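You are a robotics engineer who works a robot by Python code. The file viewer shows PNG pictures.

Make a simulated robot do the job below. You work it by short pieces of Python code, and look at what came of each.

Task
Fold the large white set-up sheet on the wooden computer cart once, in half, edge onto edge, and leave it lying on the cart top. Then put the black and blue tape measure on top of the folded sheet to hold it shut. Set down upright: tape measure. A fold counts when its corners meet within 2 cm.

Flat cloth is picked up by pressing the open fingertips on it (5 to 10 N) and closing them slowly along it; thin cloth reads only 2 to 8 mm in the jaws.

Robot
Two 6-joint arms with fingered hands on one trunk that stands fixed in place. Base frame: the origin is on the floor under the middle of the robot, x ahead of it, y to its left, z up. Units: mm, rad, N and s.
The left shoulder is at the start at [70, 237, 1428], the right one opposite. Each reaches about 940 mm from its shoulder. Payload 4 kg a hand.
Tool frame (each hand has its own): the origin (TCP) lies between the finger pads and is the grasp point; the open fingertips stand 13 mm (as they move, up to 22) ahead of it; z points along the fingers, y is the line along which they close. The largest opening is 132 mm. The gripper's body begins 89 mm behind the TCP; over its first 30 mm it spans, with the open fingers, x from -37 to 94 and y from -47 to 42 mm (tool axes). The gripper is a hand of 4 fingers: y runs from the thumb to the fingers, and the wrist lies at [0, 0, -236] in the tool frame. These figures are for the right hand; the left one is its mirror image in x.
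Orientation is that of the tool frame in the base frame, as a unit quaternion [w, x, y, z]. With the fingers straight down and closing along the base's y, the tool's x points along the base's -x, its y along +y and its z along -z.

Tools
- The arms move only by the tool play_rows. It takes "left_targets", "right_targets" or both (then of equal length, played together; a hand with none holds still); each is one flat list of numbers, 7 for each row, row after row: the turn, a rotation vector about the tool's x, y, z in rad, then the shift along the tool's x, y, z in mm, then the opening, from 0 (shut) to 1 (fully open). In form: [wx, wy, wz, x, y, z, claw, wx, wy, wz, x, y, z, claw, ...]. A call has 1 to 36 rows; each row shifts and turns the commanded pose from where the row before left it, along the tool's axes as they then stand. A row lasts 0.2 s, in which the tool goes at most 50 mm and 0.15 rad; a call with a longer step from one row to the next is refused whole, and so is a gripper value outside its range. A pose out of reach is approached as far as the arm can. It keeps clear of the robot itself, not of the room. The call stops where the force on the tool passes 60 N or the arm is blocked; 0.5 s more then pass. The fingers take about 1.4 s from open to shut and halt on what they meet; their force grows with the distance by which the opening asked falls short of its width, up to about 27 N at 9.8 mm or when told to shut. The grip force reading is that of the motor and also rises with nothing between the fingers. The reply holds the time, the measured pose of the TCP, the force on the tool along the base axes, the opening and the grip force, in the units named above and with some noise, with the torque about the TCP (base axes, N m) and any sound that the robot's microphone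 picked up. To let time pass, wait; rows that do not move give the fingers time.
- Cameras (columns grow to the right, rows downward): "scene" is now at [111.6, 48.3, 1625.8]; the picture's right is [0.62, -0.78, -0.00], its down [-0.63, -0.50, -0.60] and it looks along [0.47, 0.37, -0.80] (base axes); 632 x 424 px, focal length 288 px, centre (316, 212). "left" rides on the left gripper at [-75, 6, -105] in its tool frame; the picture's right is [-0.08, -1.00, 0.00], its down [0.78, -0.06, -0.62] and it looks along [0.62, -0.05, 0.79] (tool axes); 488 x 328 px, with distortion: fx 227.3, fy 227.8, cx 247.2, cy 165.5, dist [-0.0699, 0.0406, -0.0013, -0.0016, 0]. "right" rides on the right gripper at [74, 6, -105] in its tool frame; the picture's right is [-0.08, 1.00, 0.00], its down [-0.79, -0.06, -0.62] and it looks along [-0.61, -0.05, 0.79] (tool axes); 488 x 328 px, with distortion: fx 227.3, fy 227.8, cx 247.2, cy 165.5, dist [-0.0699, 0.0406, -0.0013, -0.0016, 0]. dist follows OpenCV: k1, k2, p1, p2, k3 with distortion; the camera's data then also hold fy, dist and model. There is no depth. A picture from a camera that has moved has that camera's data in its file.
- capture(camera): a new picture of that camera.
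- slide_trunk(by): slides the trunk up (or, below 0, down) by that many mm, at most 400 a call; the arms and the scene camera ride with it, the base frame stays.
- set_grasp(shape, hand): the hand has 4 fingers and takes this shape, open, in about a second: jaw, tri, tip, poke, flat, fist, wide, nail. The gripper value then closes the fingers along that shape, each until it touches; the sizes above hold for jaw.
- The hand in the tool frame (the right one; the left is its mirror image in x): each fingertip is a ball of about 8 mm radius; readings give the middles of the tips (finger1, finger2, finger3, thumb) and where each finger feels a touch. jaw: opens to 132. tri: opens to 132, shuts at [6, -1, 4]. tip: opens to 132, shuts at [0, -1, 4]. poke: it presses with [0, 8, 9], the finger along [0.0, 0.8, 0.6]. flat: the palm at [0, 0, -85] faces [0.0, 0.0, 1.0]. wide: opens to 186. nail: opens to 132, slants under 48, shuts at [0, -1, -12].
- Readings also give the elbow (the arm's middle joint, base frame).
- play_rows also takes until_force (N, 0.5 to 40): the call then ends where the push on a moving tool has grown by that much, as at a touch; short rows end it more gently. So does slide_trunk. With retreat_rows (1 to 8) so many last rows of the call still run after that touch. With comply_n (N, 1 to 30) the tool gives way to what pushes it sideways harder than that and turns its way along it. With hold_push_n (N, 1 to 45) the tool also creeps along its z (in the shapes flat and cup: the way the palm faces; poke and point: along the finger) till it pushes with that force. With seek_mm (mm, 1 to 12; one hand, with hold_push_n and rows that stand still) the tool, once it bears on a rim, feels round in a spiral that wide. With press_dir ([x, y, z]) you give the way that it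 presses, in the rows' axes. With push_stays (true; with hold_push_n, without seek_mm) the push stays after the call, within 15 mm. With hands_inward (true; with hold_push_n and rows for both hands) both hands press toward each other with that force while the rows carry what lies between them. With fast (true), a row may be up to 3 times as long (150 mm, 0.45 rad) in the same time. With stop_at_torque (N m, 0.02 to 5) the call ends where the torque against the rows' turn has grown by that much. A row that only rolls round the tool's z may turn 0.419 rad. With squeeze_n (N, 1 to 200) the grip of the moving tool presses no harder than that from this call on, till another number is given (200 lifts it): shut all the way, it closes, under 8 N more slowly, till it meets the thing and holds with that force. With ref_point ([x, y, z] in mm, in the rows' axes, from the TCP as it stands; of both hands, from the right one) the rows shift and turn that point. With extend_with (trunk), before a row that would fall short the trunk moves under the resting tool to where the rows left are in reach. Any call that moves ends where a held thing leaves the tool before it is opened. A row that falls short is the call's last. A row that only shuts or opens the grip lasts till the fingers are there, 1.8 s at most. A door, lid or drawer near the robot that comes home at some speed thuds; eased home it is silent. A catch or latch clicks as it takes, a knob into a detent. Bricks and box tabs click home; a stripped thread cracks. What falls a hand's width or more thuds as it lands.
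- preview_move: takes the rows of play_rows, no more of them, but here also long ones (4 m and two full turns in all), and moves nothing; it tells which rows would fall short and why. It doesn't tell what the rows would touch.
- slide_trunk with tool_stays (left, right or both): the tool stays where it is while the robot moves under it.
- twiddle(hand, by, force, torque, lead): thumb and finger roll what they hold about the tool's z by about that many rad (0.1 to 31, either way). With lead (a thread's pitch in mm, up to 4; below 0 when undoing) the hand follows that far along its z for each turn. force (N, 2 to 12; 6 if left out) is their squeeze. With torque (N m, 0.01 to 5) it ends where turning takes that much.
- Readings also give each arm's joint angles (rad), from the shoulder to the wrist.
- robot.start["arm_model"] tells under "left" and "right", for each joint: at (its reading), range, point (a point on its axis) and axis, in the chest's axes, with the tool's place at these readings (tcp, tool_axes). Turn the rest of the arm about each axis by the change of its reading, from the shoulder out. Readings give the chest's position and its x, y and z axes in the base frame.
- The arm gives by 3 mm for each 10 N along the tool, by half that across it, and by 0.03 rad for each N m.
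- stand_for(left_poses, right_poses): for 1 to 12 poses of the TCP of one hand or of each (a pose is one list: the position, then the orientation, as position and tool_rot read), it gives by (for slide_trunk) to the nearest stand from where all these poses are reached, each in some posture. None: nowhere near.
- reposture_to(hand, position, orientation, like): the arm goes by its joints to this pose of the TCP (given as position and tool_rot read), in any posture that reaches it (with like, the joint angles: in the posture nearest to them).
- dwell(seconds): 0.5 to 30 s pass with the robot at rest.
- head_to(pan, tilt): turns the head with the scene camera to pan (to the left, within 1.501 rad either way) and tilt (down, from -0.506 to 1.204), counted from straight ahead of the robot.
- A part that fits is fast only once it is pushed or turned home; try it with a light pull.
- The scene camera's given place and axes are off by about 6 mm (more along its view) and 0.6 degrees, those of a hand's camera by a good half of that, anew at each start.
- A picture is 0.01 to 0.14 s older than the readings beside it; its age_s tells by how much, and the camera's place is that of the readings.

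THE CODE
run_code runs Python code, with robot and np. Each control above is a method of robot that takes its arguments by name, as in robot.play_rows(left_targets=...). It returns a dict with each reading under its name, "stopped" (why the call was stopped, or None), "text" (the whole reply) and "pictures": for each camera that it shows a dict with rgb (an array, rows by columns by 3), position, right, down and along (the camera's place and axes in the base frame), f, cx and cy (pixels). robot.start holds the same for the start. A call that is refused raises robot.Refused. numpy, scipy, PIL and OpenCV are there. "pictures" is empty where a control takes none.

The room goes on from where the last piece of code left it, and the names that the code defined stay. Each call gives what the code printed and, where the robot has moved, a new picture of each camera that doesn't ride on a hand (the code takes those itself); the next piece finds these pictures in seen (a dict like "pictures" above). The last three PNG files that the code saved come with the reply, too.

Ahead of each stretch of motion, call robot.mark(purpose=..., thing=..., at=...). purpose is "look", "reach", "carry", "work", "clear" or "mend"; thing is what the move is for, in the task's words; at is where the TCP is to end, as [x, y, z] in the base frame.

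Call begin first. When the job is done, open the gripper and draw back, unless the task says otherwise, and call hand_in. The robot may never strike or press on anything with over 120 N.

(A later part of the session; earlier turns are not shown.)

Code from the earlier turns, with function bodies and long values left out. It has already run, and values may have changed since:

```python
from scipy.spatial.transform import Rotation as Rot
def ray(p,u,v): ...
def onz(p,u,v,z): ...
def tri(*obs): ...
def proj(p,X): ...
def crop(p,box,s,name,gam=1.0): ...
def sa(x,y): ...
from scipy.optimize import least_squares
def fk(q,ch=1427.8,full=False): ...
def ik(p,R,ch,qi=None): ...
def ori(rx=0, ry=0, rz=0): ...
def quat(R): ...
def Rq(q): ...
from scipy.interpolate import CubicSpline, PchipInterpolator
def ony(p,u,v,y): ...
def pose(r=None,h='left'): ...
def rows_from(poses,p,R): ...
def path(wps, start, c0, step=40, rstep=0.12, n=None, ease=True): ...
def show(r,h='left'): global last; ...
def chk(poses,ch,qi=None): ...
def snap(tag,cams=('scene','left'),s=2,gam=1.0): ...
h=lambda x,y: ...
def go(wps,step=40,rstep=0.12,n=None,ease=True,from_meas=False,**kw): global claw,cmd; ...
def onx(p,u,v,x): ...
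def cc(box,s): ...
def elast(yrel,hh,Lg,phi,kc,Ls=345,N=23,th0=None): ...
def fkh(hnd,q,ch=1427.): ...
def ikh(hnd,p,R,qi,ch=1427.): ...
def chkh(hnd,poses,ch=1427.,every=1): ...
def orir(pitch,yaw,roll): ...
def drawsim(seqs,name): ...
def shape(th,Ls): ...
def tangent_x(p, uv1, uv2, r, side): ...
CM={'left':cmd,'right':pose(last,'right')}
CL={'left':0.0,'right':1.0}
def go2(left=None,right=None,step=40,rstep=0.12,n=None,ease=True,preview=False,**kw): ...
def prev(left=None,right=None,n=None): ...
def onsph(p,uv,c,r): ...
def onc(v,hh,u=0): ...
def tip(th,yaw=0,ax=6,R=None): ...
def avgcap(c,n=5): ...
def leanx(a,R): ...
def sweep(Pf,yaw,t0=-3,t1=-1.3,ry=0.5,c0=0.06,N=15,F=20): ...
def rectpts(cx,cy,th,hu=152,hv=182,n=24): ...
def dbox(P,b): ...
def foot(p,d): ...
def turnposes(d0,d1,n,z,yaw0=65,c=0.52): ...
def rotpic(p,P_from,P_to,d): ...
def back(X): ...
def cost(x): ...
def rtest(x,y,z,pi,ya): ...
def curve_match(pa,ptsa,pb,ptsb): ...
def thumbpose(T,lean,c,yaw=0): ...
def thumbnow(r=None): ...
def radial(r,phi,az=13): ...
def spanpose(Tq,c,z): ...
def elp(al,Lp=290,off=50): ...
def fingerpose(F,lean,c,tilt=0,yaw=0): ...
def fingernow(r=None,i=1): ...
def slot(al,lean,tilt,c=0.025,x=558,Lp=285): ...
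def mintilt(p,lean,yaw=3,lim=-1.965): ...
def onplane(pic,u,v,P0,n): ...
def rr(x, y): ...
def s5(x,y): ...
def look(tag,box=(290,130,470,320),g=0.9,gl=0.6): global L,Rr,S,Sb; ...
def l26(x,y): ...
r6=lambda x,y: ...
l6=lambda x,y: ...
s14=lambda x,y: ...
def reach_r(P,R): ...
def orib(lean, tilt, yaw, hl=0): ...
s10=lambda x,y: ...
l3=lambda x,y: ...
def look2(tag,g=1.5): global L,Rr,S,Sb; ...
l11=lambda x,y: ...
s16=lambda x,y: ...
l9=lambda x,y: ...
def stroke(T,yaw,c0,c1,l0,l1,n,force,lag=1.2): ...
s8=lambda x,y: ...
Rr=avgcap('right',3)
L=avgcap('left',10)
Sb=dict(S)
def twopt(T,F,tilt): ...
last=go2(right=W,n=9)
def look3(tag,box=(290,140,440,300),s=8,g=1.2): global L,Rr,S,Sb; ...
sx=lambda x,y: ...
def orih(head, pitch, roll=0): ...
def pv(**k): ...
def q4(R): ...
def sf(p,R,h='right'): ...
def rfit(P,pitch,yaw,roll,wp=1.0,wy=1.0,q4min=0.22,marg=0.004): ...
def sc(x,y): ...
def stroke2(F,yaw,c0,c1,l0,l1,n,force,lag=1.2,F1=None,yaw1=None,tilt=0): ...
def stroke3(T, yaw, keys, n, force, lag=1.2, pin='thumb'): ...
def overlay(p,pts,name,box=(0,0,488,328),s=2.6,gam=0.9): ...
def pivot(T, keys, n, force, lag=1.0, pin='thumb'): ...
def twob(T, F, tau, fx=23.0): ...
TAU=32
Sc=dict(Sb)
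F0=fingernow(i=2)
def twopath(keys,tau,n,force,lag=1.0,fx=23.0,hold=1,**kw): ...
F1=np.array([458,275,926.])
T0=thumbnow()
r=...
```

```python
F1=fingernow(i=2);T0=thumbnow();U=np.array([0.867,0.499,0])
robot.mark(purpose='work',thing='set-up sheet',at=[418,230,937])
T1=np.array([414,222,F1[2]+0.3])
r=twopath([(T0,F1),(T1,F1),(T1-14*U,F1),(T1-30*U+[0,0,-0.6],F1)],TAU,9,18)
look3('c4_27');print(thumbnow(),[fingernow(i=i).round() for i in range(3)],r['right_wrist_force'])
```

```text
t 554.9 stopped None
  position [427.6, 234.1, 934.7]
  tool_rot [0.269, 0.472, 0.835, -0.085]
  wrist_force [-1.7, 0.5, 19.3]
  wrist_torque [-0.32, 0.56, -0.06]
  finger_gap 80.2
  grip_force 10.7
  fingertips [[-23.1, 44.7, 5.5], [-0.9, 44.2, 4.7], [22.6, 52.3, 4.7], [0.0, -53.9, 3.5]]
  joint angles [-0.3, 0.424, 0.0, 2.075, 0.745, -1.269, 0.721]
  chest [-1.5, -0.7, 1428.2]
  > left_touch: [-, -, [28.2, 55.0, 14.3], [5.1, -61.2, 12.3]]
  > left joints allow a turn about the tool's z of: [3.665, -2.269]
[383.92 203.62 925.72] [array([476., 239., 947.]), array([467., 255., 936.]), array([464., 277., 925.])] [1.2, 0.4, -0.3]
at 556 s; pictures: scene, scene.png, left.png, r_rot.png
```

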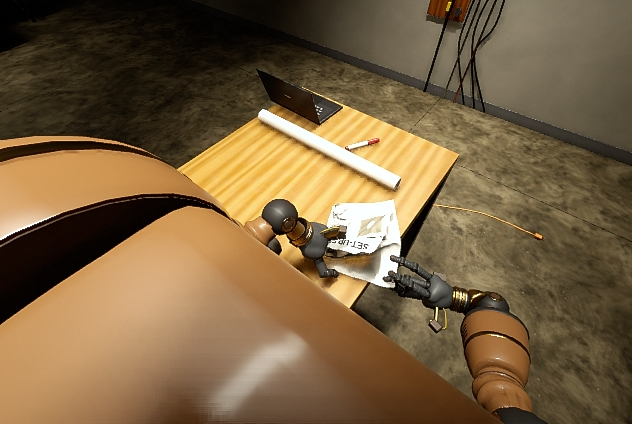

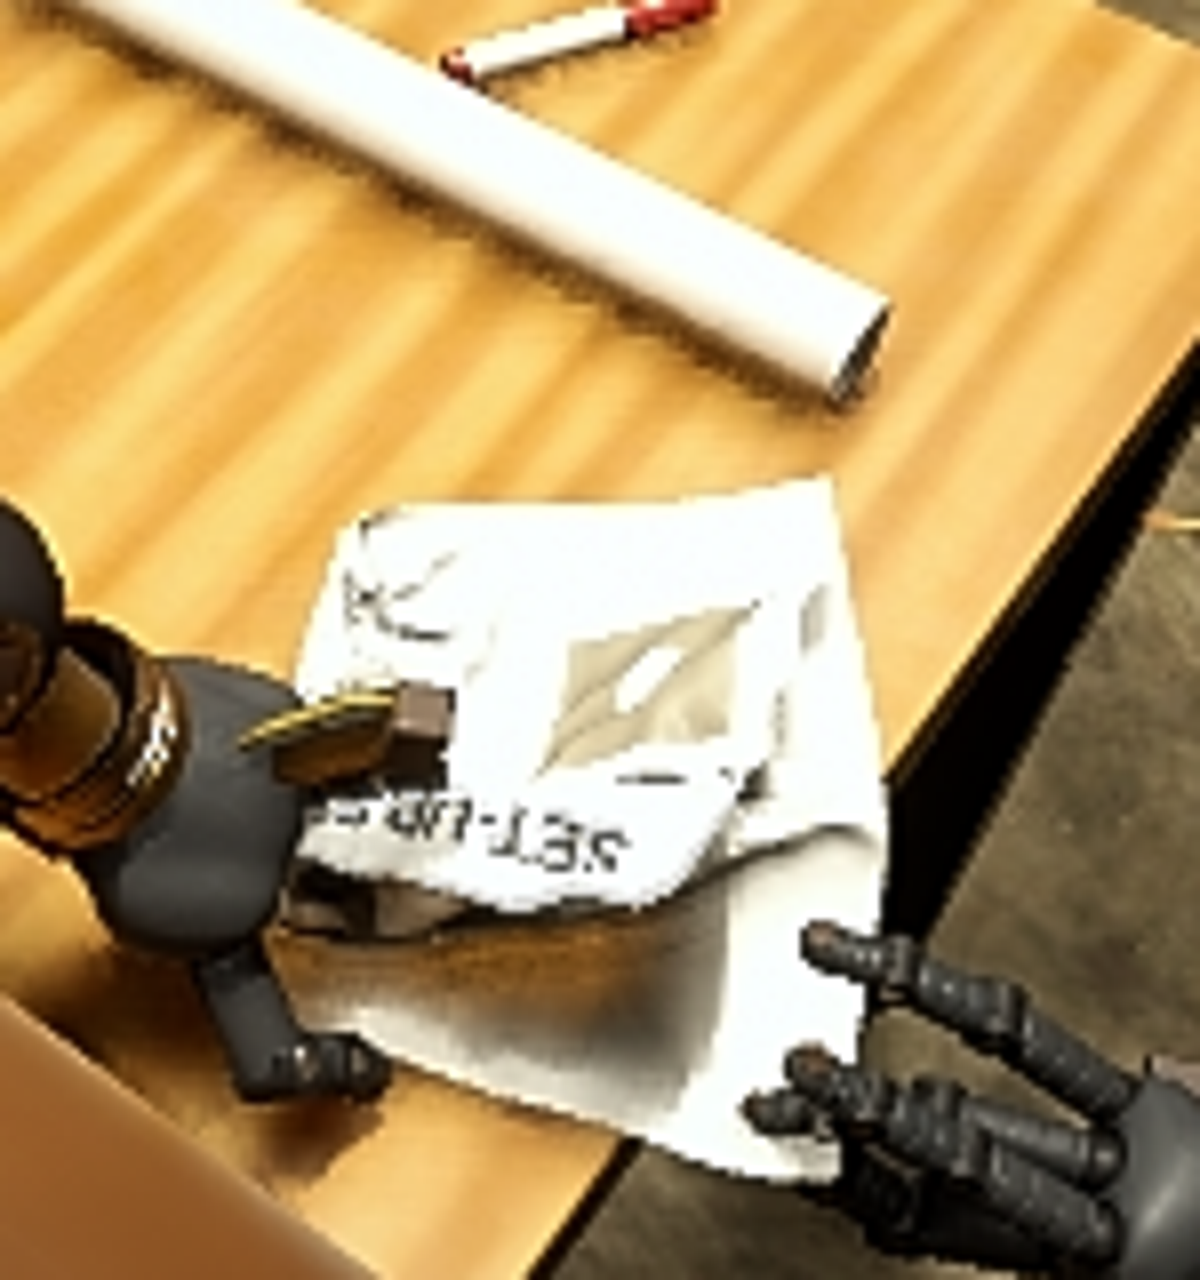

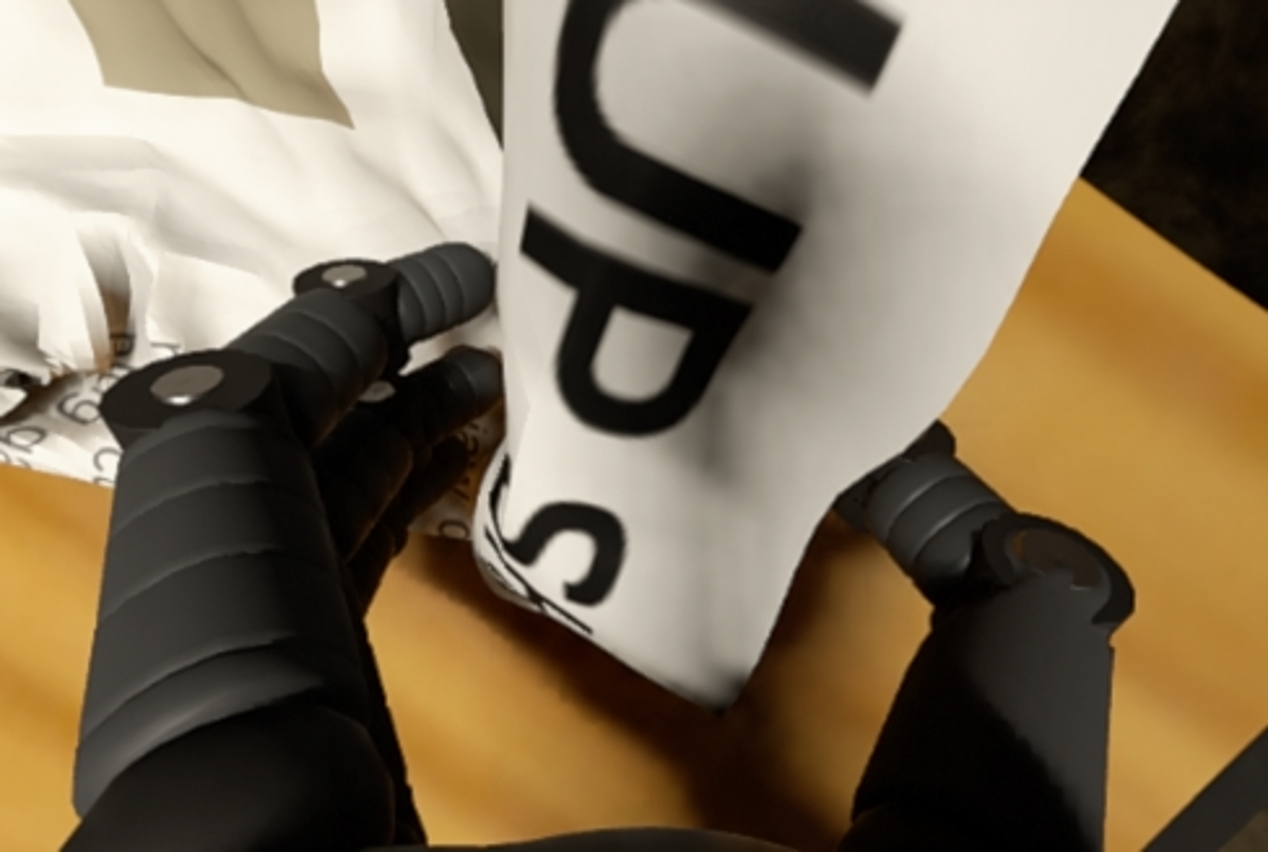

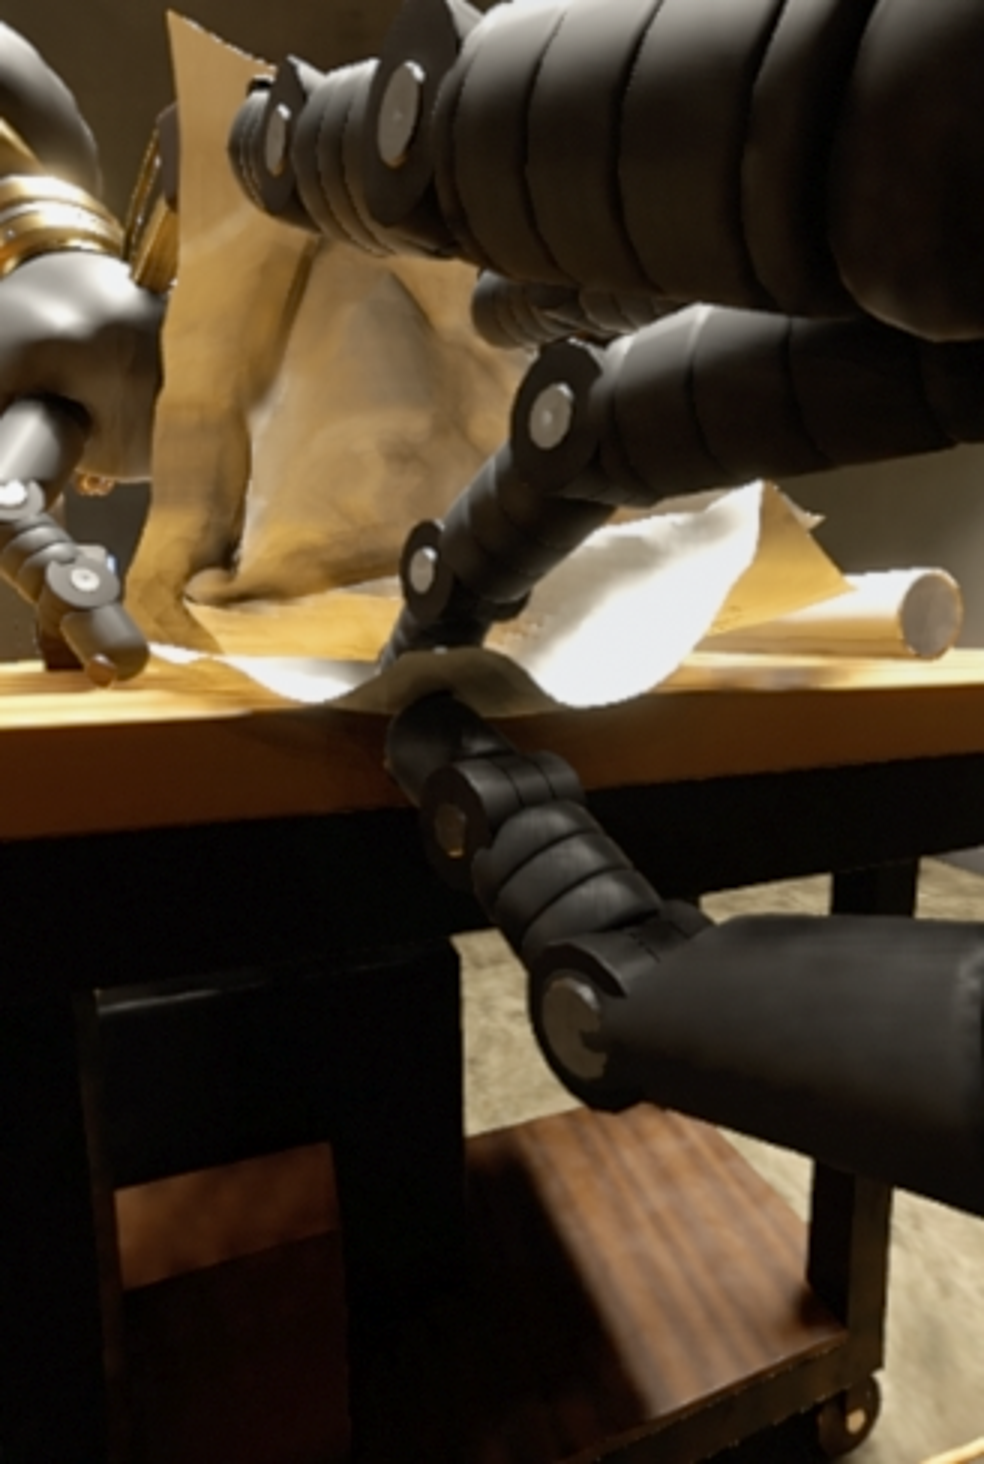

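```python
CM['left']=pose(last,'left')
w=twob((385,210,958),(470,283,960),TAU)
tgt=twob((400,216,958),(533,284,958),TAU)
Wl=[(w[0],w[1],0.7),(tgt[0]+[-6,2,0],tgt[1],1.0)]
t=pv(left=Wl,n=8);print(t)
if t=='OK':
    robot.mark(purpose='reach',thing='set-up sheet',at=[476,245,935])
    r=go2(left=Wl,n=7)
    print(thumbnow(),[fingernow(i=i).round() for i in range(3)])
    r=robot.set_grasp(shape='wide',hand='left');show(r,'left');CL['left']=1.0
    look3('c4_28');print(thumbnow(),[fingernow(i=i).round() for i in range(3)],r['right_wrist_force'])
```

```text
OK
t 557.5 stopped None
  position [462.8, 245.3, 961.3]
  tool_rot [0.253, 0.562, 0.779, -0.116]
  wrist_force [-0.5, 0.5, 0.1]
  wrist_torque [0.0, -0.01, 0.0]
  finger_gap 131.8
  grip_force 0.1
  fingertips [[-22.9, 73.9, 6.0], [0.0, 74.1, 4.6], [22.8, 72.4, 4.4], [-0.4, -74.1, 3.4]]
  joint angles [-0.117, 0.482, 0.0, 1.967, 0.918, -1.433, 0.525]
  chest [1.4, 0.1, 1427.8]
  > left joints allow a turn about the tool's z of: [3.491, -2.443]
[394.57 218.09 950.96] [array([539., 249., 976.]), array([533., 268., 965.]), array([526., 287., 953.])]
t 558.6 stopped None
  position [462.6, 245.3, 961.0]
  tool_rot [0.253, 0.562, 0.779, -0.116]
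  wrist_force [-0.6, -0.3, -0.6]
  wrist_torque [0.01, -0.01, 0.03]
  finger_gap 183.5
  grip_force 0.0
  fingertips [[-22.9, 102.1, -11.9], [0.1, 102.2, -11.9], [22.9, 101.4, -11.8], [-0.1, -100.4, -15.1]]
  joint angles [-0.117, 0.482, 0.0, 1.969, 0.916, -1.431, 0.527]
  chest [1.6, 0.2, 1427.8]
[364.85 217.95 963.41] [array([560., 267., 994.]), array([555., 286., 982.]), array([549., 304., 969.])] [1.1, 0.4, 0.4]
at 559 s; pictures: scene, scene.png, left.png, r_rot.png
```

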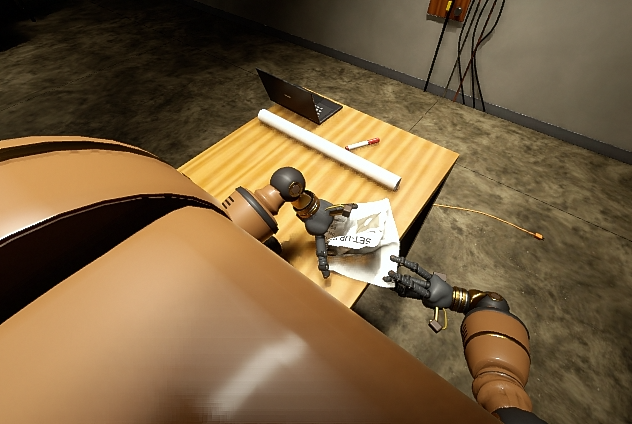

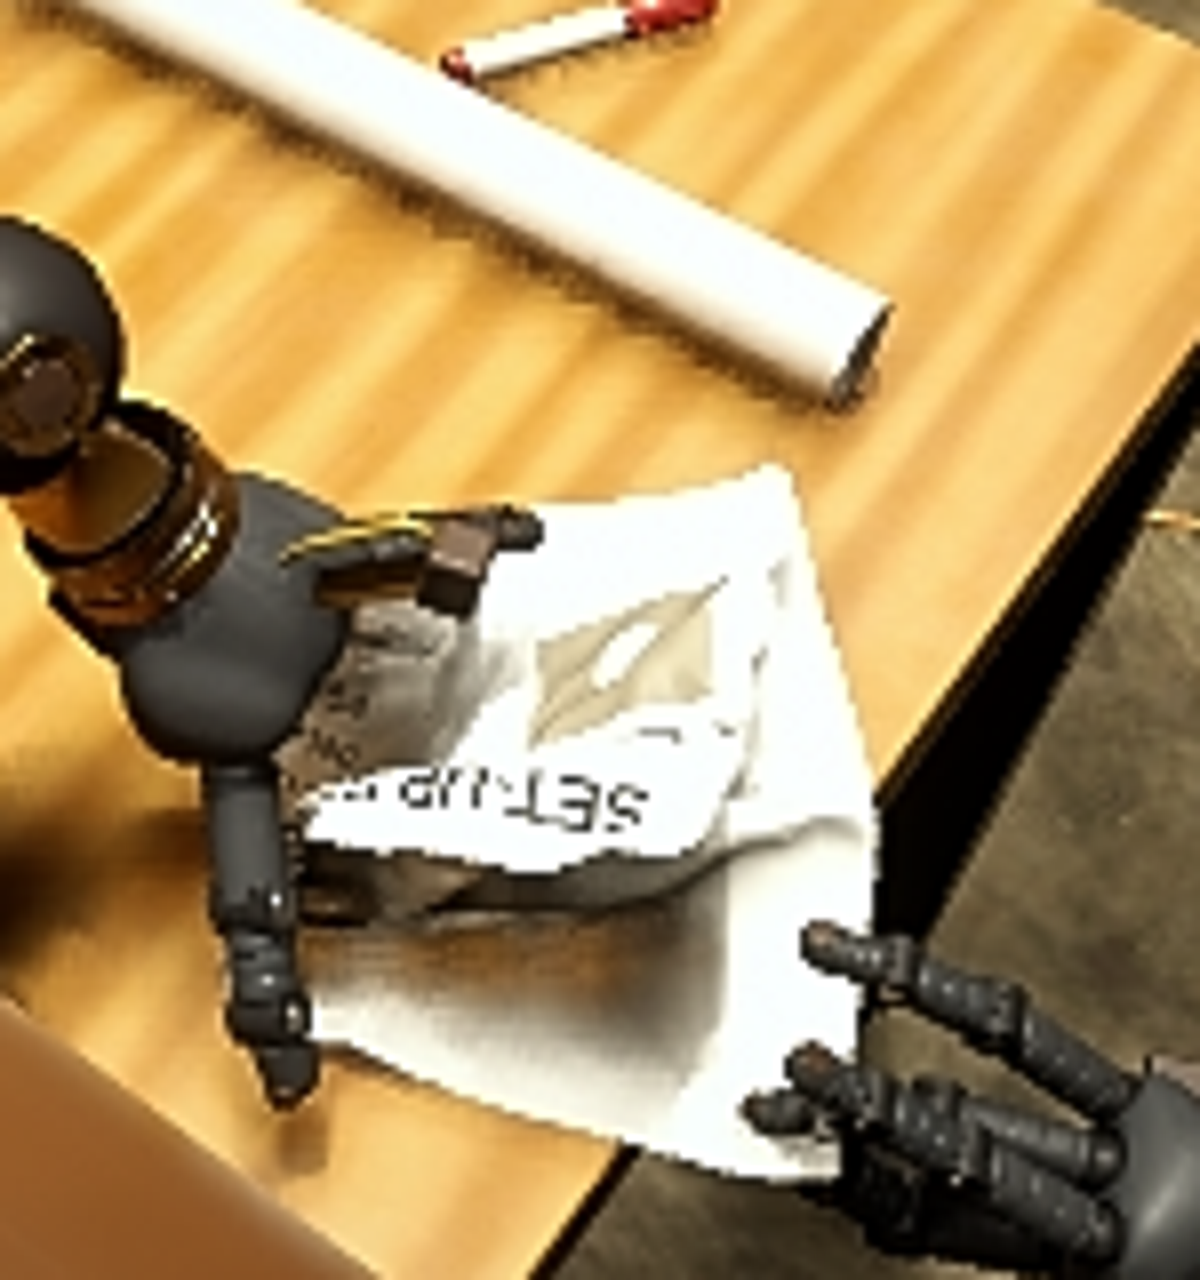

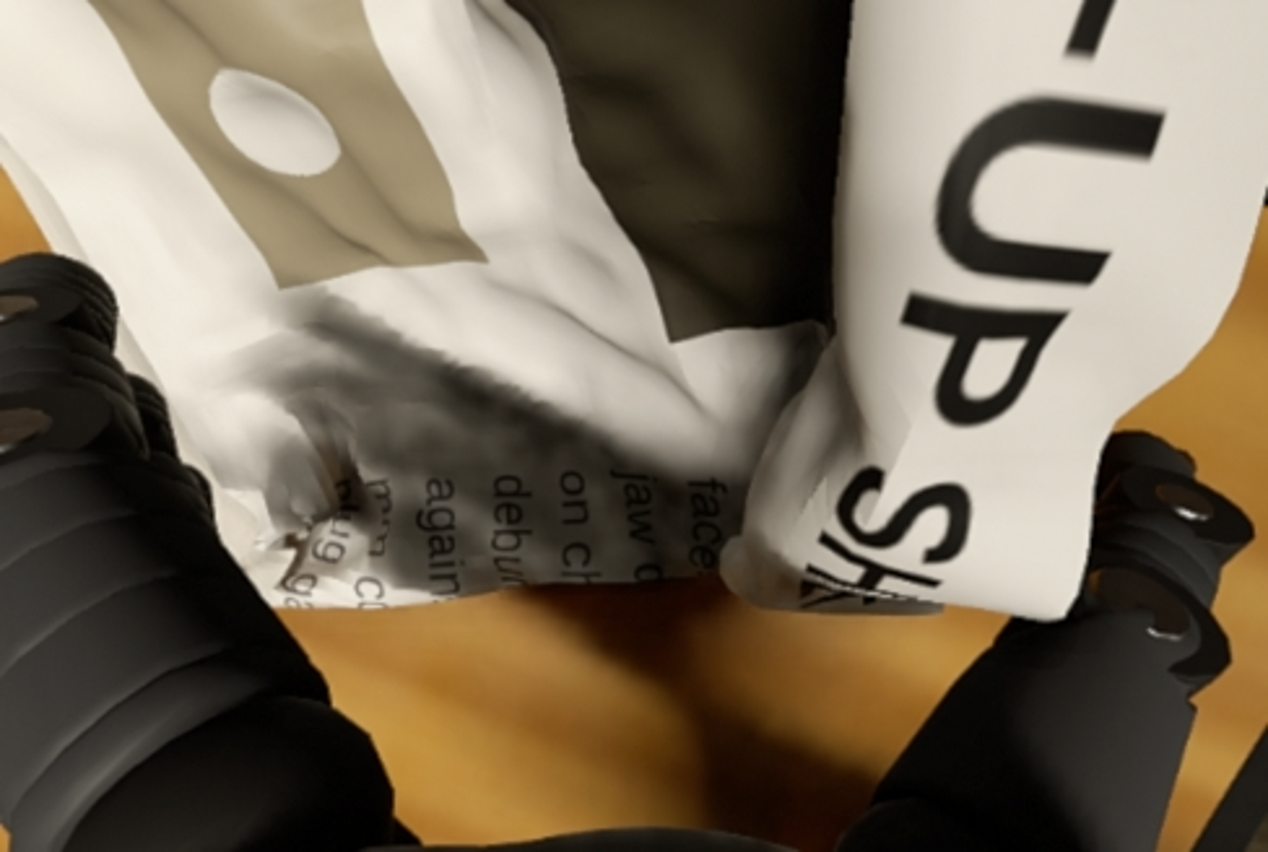

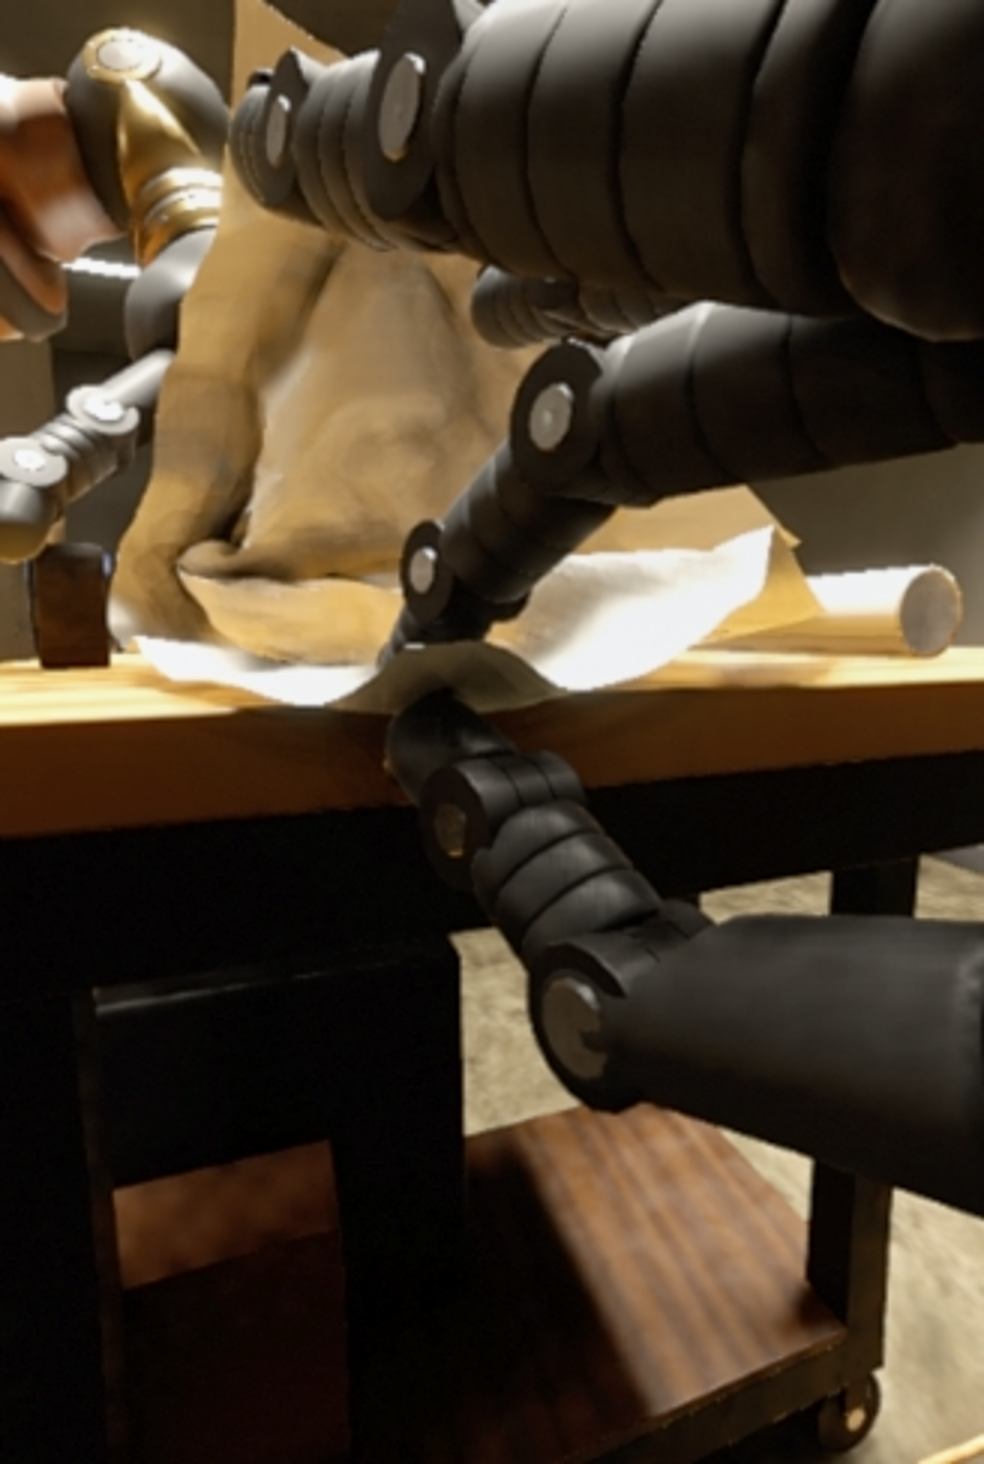

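```python
for z in (928,): print(z,[np.round(onz(L,*l26(*p),z)) for p in [(705,490),(635,480),(572,483),(512,485),(440,490),(378,490),(440,600),(320,420)]])
def tipsW(c):
    yf=8+94*c;yt=-(9.5+91.5*c)
    zf=np.interp(yf,[0,74,84,88,98,102],[5,5,1.3,-0.8,-8.5,-12]);zt=np.interp(-yt,[0,74,84,88,97,101],[3.7,3.7,-0.5,-3,-11,-15.3])
    return np.array([0,yt,zt]),np.array([23,yf,zf])
def twob(T,F,tau,fx=23.0):
    T=np.array(T,float);F=np.array(F,float);d=F-T
    def mk(x): return ori(x[1],0,x[0])@Rot.from_euler('y',-tau,degrees=True).as_matrix()
    def tp(c):
        if WIDE: a,b=tipsW(c);b=b.copy();b[0]=fx;return a,b
        return np.array([0,-(9.5+66*c),4.0]),np.array([fx,8+66*c,5.0])
    f=lambda x:mk(x)@(tp(x[2])[1]-tp(x[2])[0])-d
    s=least_squares(f,[np.degrees(np.arctan2(d[1],d[0]))-90,0,0.6]);R=mk(s.x);c=float(min(1,s.x[2]))
    return (T-R@tp(c)[0],R,c)
WIDE=True;TAU=28
Tl=np.array([412,220,925.]);Fl=np.array([534,281,926.])
Wl=[twob(Tl+[-4,0,34],Fl+[0,3,34],TAU),twob(Tl+[0,0,14],Fl+[0,0,10],TAU)]
print([round(w[2],3) for w in Wl])
CM['left']=pose(last,'left')
t=pv(left=Wl,n=8);print(t)
if t=='OK':
    r=go2(left=Wl[:1],n=5,ease=False);
    r=go2(left=Wl[1:],n=4,ease=False)
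    look3('c4_29');print(thumbnow(),[fingernow(i=i).round() for i in range(3)],r['right_wrist_force'])
```

```text
928 [array([438., 262., 928.]), array([457., 267., 928.]), array([472., 275., 928.]), array([488., 283., 928.]), array([506., 293., 928.]), array([523., 301., 928.]), array([494., 324., 928.]), array([546., 289., 928.])]
[0.657, 0.631]
OK
t 560.4 stopped None
  position [471.9, 242.6, 968.9]
  tool_rot [0.219, 0.575, 0.782, -0.104]
  wrist_force [-1.1, 0.2, 0.0]
  wrist_torque [-0.04, -0.02, 0.0]
  finger_gap 133.5
  grip_force 2.8
  fingertips [[-22.7, 69.5, 5.2], [0.1, 72.6, 4.6], [23.2, 70.8, 5.3], [-0.5, -70.9, 3.9]]
  joint angles [-0.042, 0.419, 0.0, 1.963, 0.822, -1.567, 0.529]
  chest [1.5, 0.2, 1427.8]
  > left joints allow a turn about the tool's z of: [3.491, -2.443]
t 561.8 stopped None
  position [473.7, 241.9, 946.7]
  tool_rot [0.214, 0.575, 0.781, -0.113]
  wrist_force [-0.3, 0.2, 0.0]
  wrist_torque [0.01, -0.02, 0.0]
  finger_gap 117.7
  grip_force 0.0
  fingertips [[-23.0, 65.9, 5.5], [-0.5, 67.2, 5.1], [22.5, 66.2, 6.4], [-0.3, -68.3, 4.2]]
  joint angles [-0.037, 0.387, 0.0, 1.897, 0.805, -1.555, 0.476]
  chest [1.7, 0.3, 1427.8]
  > left joints allow a turn about the tool's z of: [3.491, -2.443]
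[409.93 218.52 938.37] [array([543., 241., 957.]), array([539., 260., 947.]), array([532., 279., 935.])] [-0.7, -0.4, 0.7]
at 562 s; pictures: scene, scene.png, left.png, r_rot.png
```

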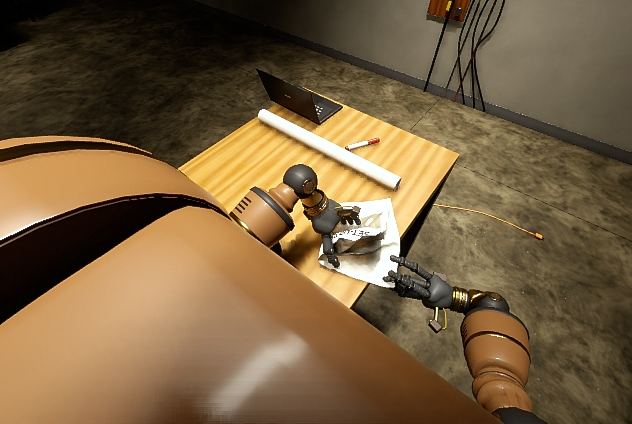

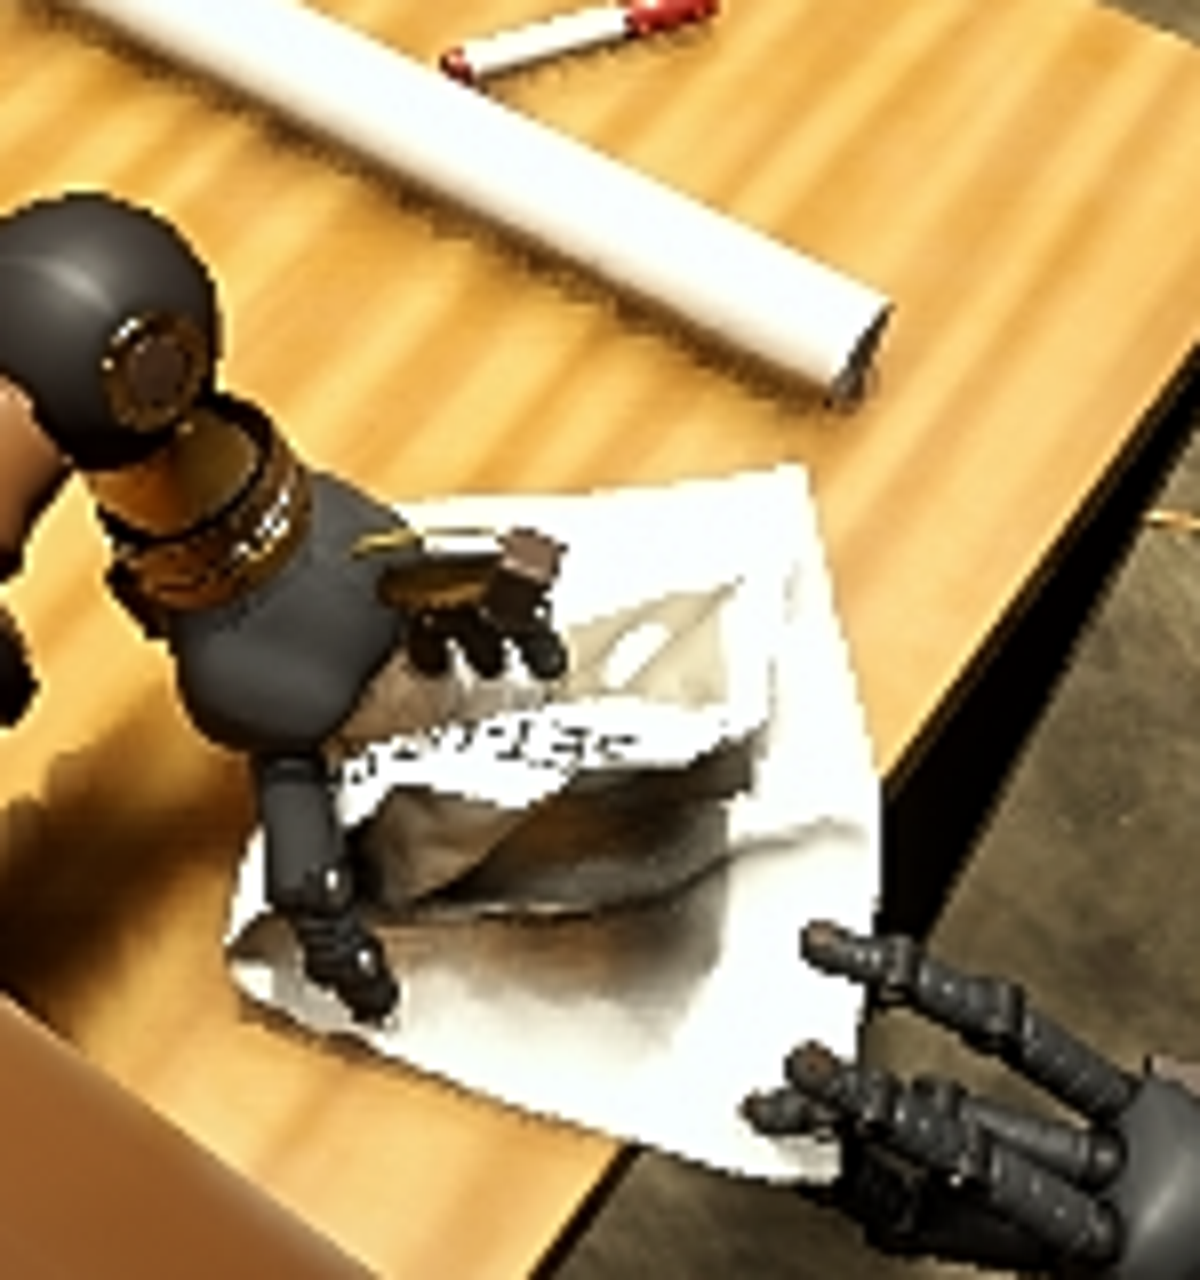

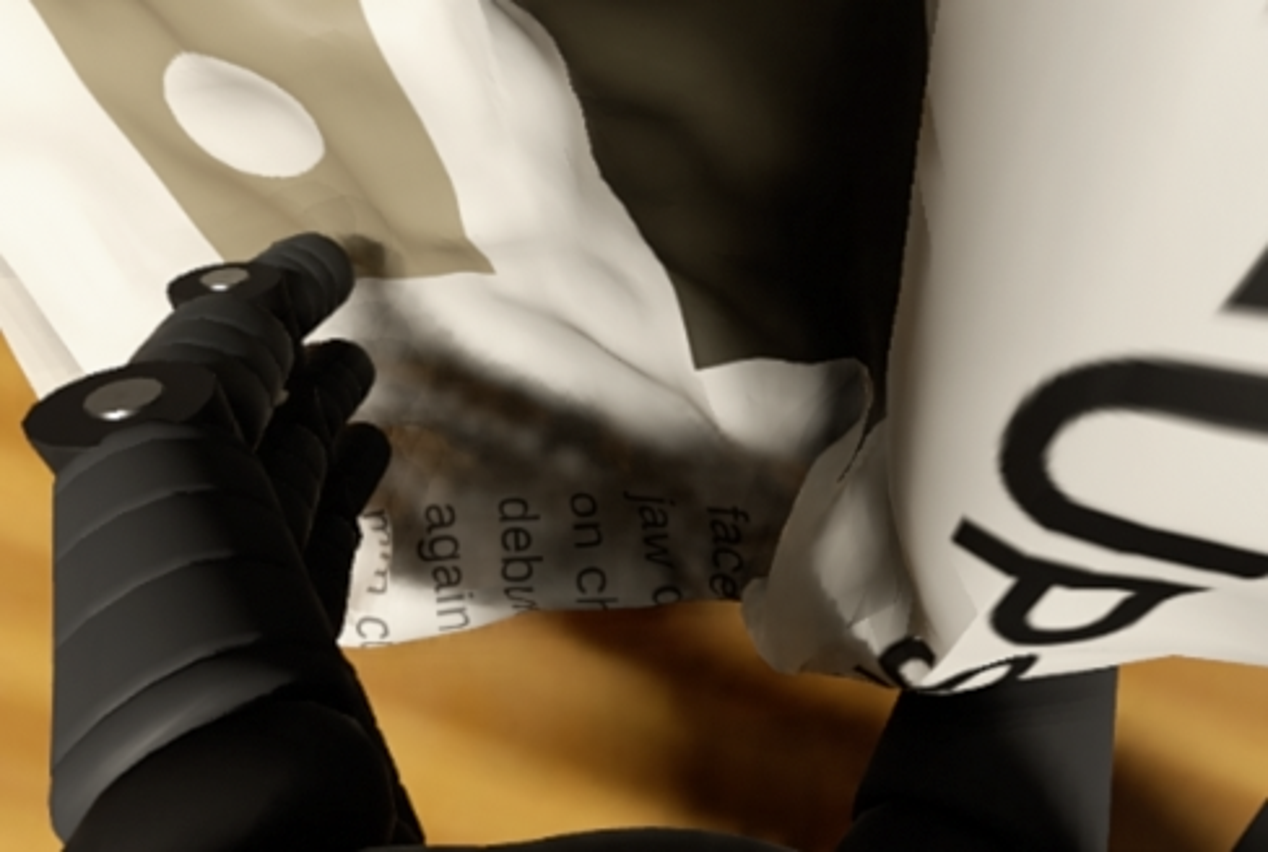

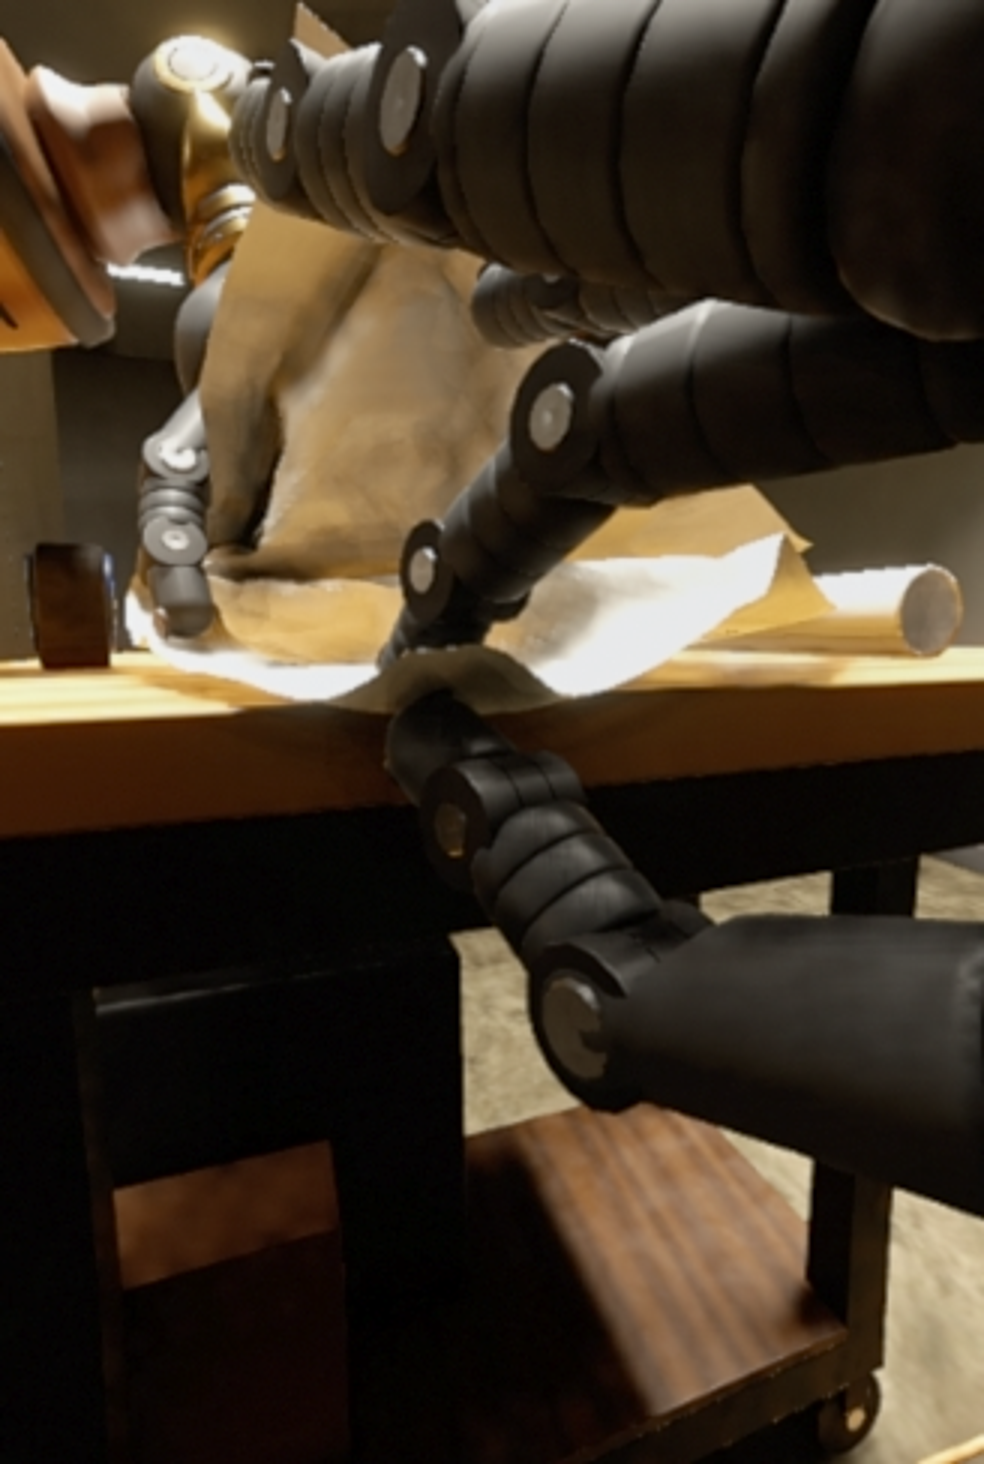

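```python
Tl=np.array([414,222,924.5]);Fl=np.array([538,283,925.])
robot.mark(purpose='work',thing='set-up sheet',at=[450,232,925])
r=go2(left=[twob(Tl+[0,0,4],Fl+[0,0,4],TAU),twob(Tl+[0,0,-6],Fl+[0,0,-6],TAU)],n=6,ease=False,until_force=12)
CM['left']=pose(r,'left')
print(thumbnow(),[fingernow(i=i).round(1) for i in range(3)],r['right_wrist_force'])
look3('c4_30')
```

```text
t 563.9 stopped stopped in row 6 (left hand): the force on the tool changed by as much as was asked; the commanded pose now lies on the row's line, as far along as the tool got
  position [477.2, 244.3, 935.4]
  tool_rot [0.217, 0.58, 0.778, -0.109]
  wrist_force [-0.5, 0.1, 2.4]
  wrist_torque [-0.04, 0.15, 0.02]
  finger_gap 117.6
  grip_force 0.1
  fingertips [[-22.6, 66.6, 5.1], [-0.5, 67.2, 5.1], [23.6, 67.0, 4.7], [0.3, -68.8, 3.1]]
  joint angles [-0.037, 0.379, 0.0, 1.861, 0.796, -1.525, 0.436]
  chest [1.3, 0.1, 1427.7]
  > left_touch: [-, -, -, [5.8, -76.0, 13.1]]
  > left joints allow a turn about the tool's z of: [3.316, -2.443]
  > stopped in row 6 (left hand): the force on the tool changed by as much as was asked; the commanded pose now lies on the row's line, as far along as the tool got
[412.48 222.34 926.88] [array([546.8, 243.1, 946.8]), array([542.2, 262.1, 936.6]), array([536.3, 282.9, 925.8])] [0.7, -0.1, 0.7]
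at 564 s; pictures: scene, scene.png, left.png, r_rot.png
```

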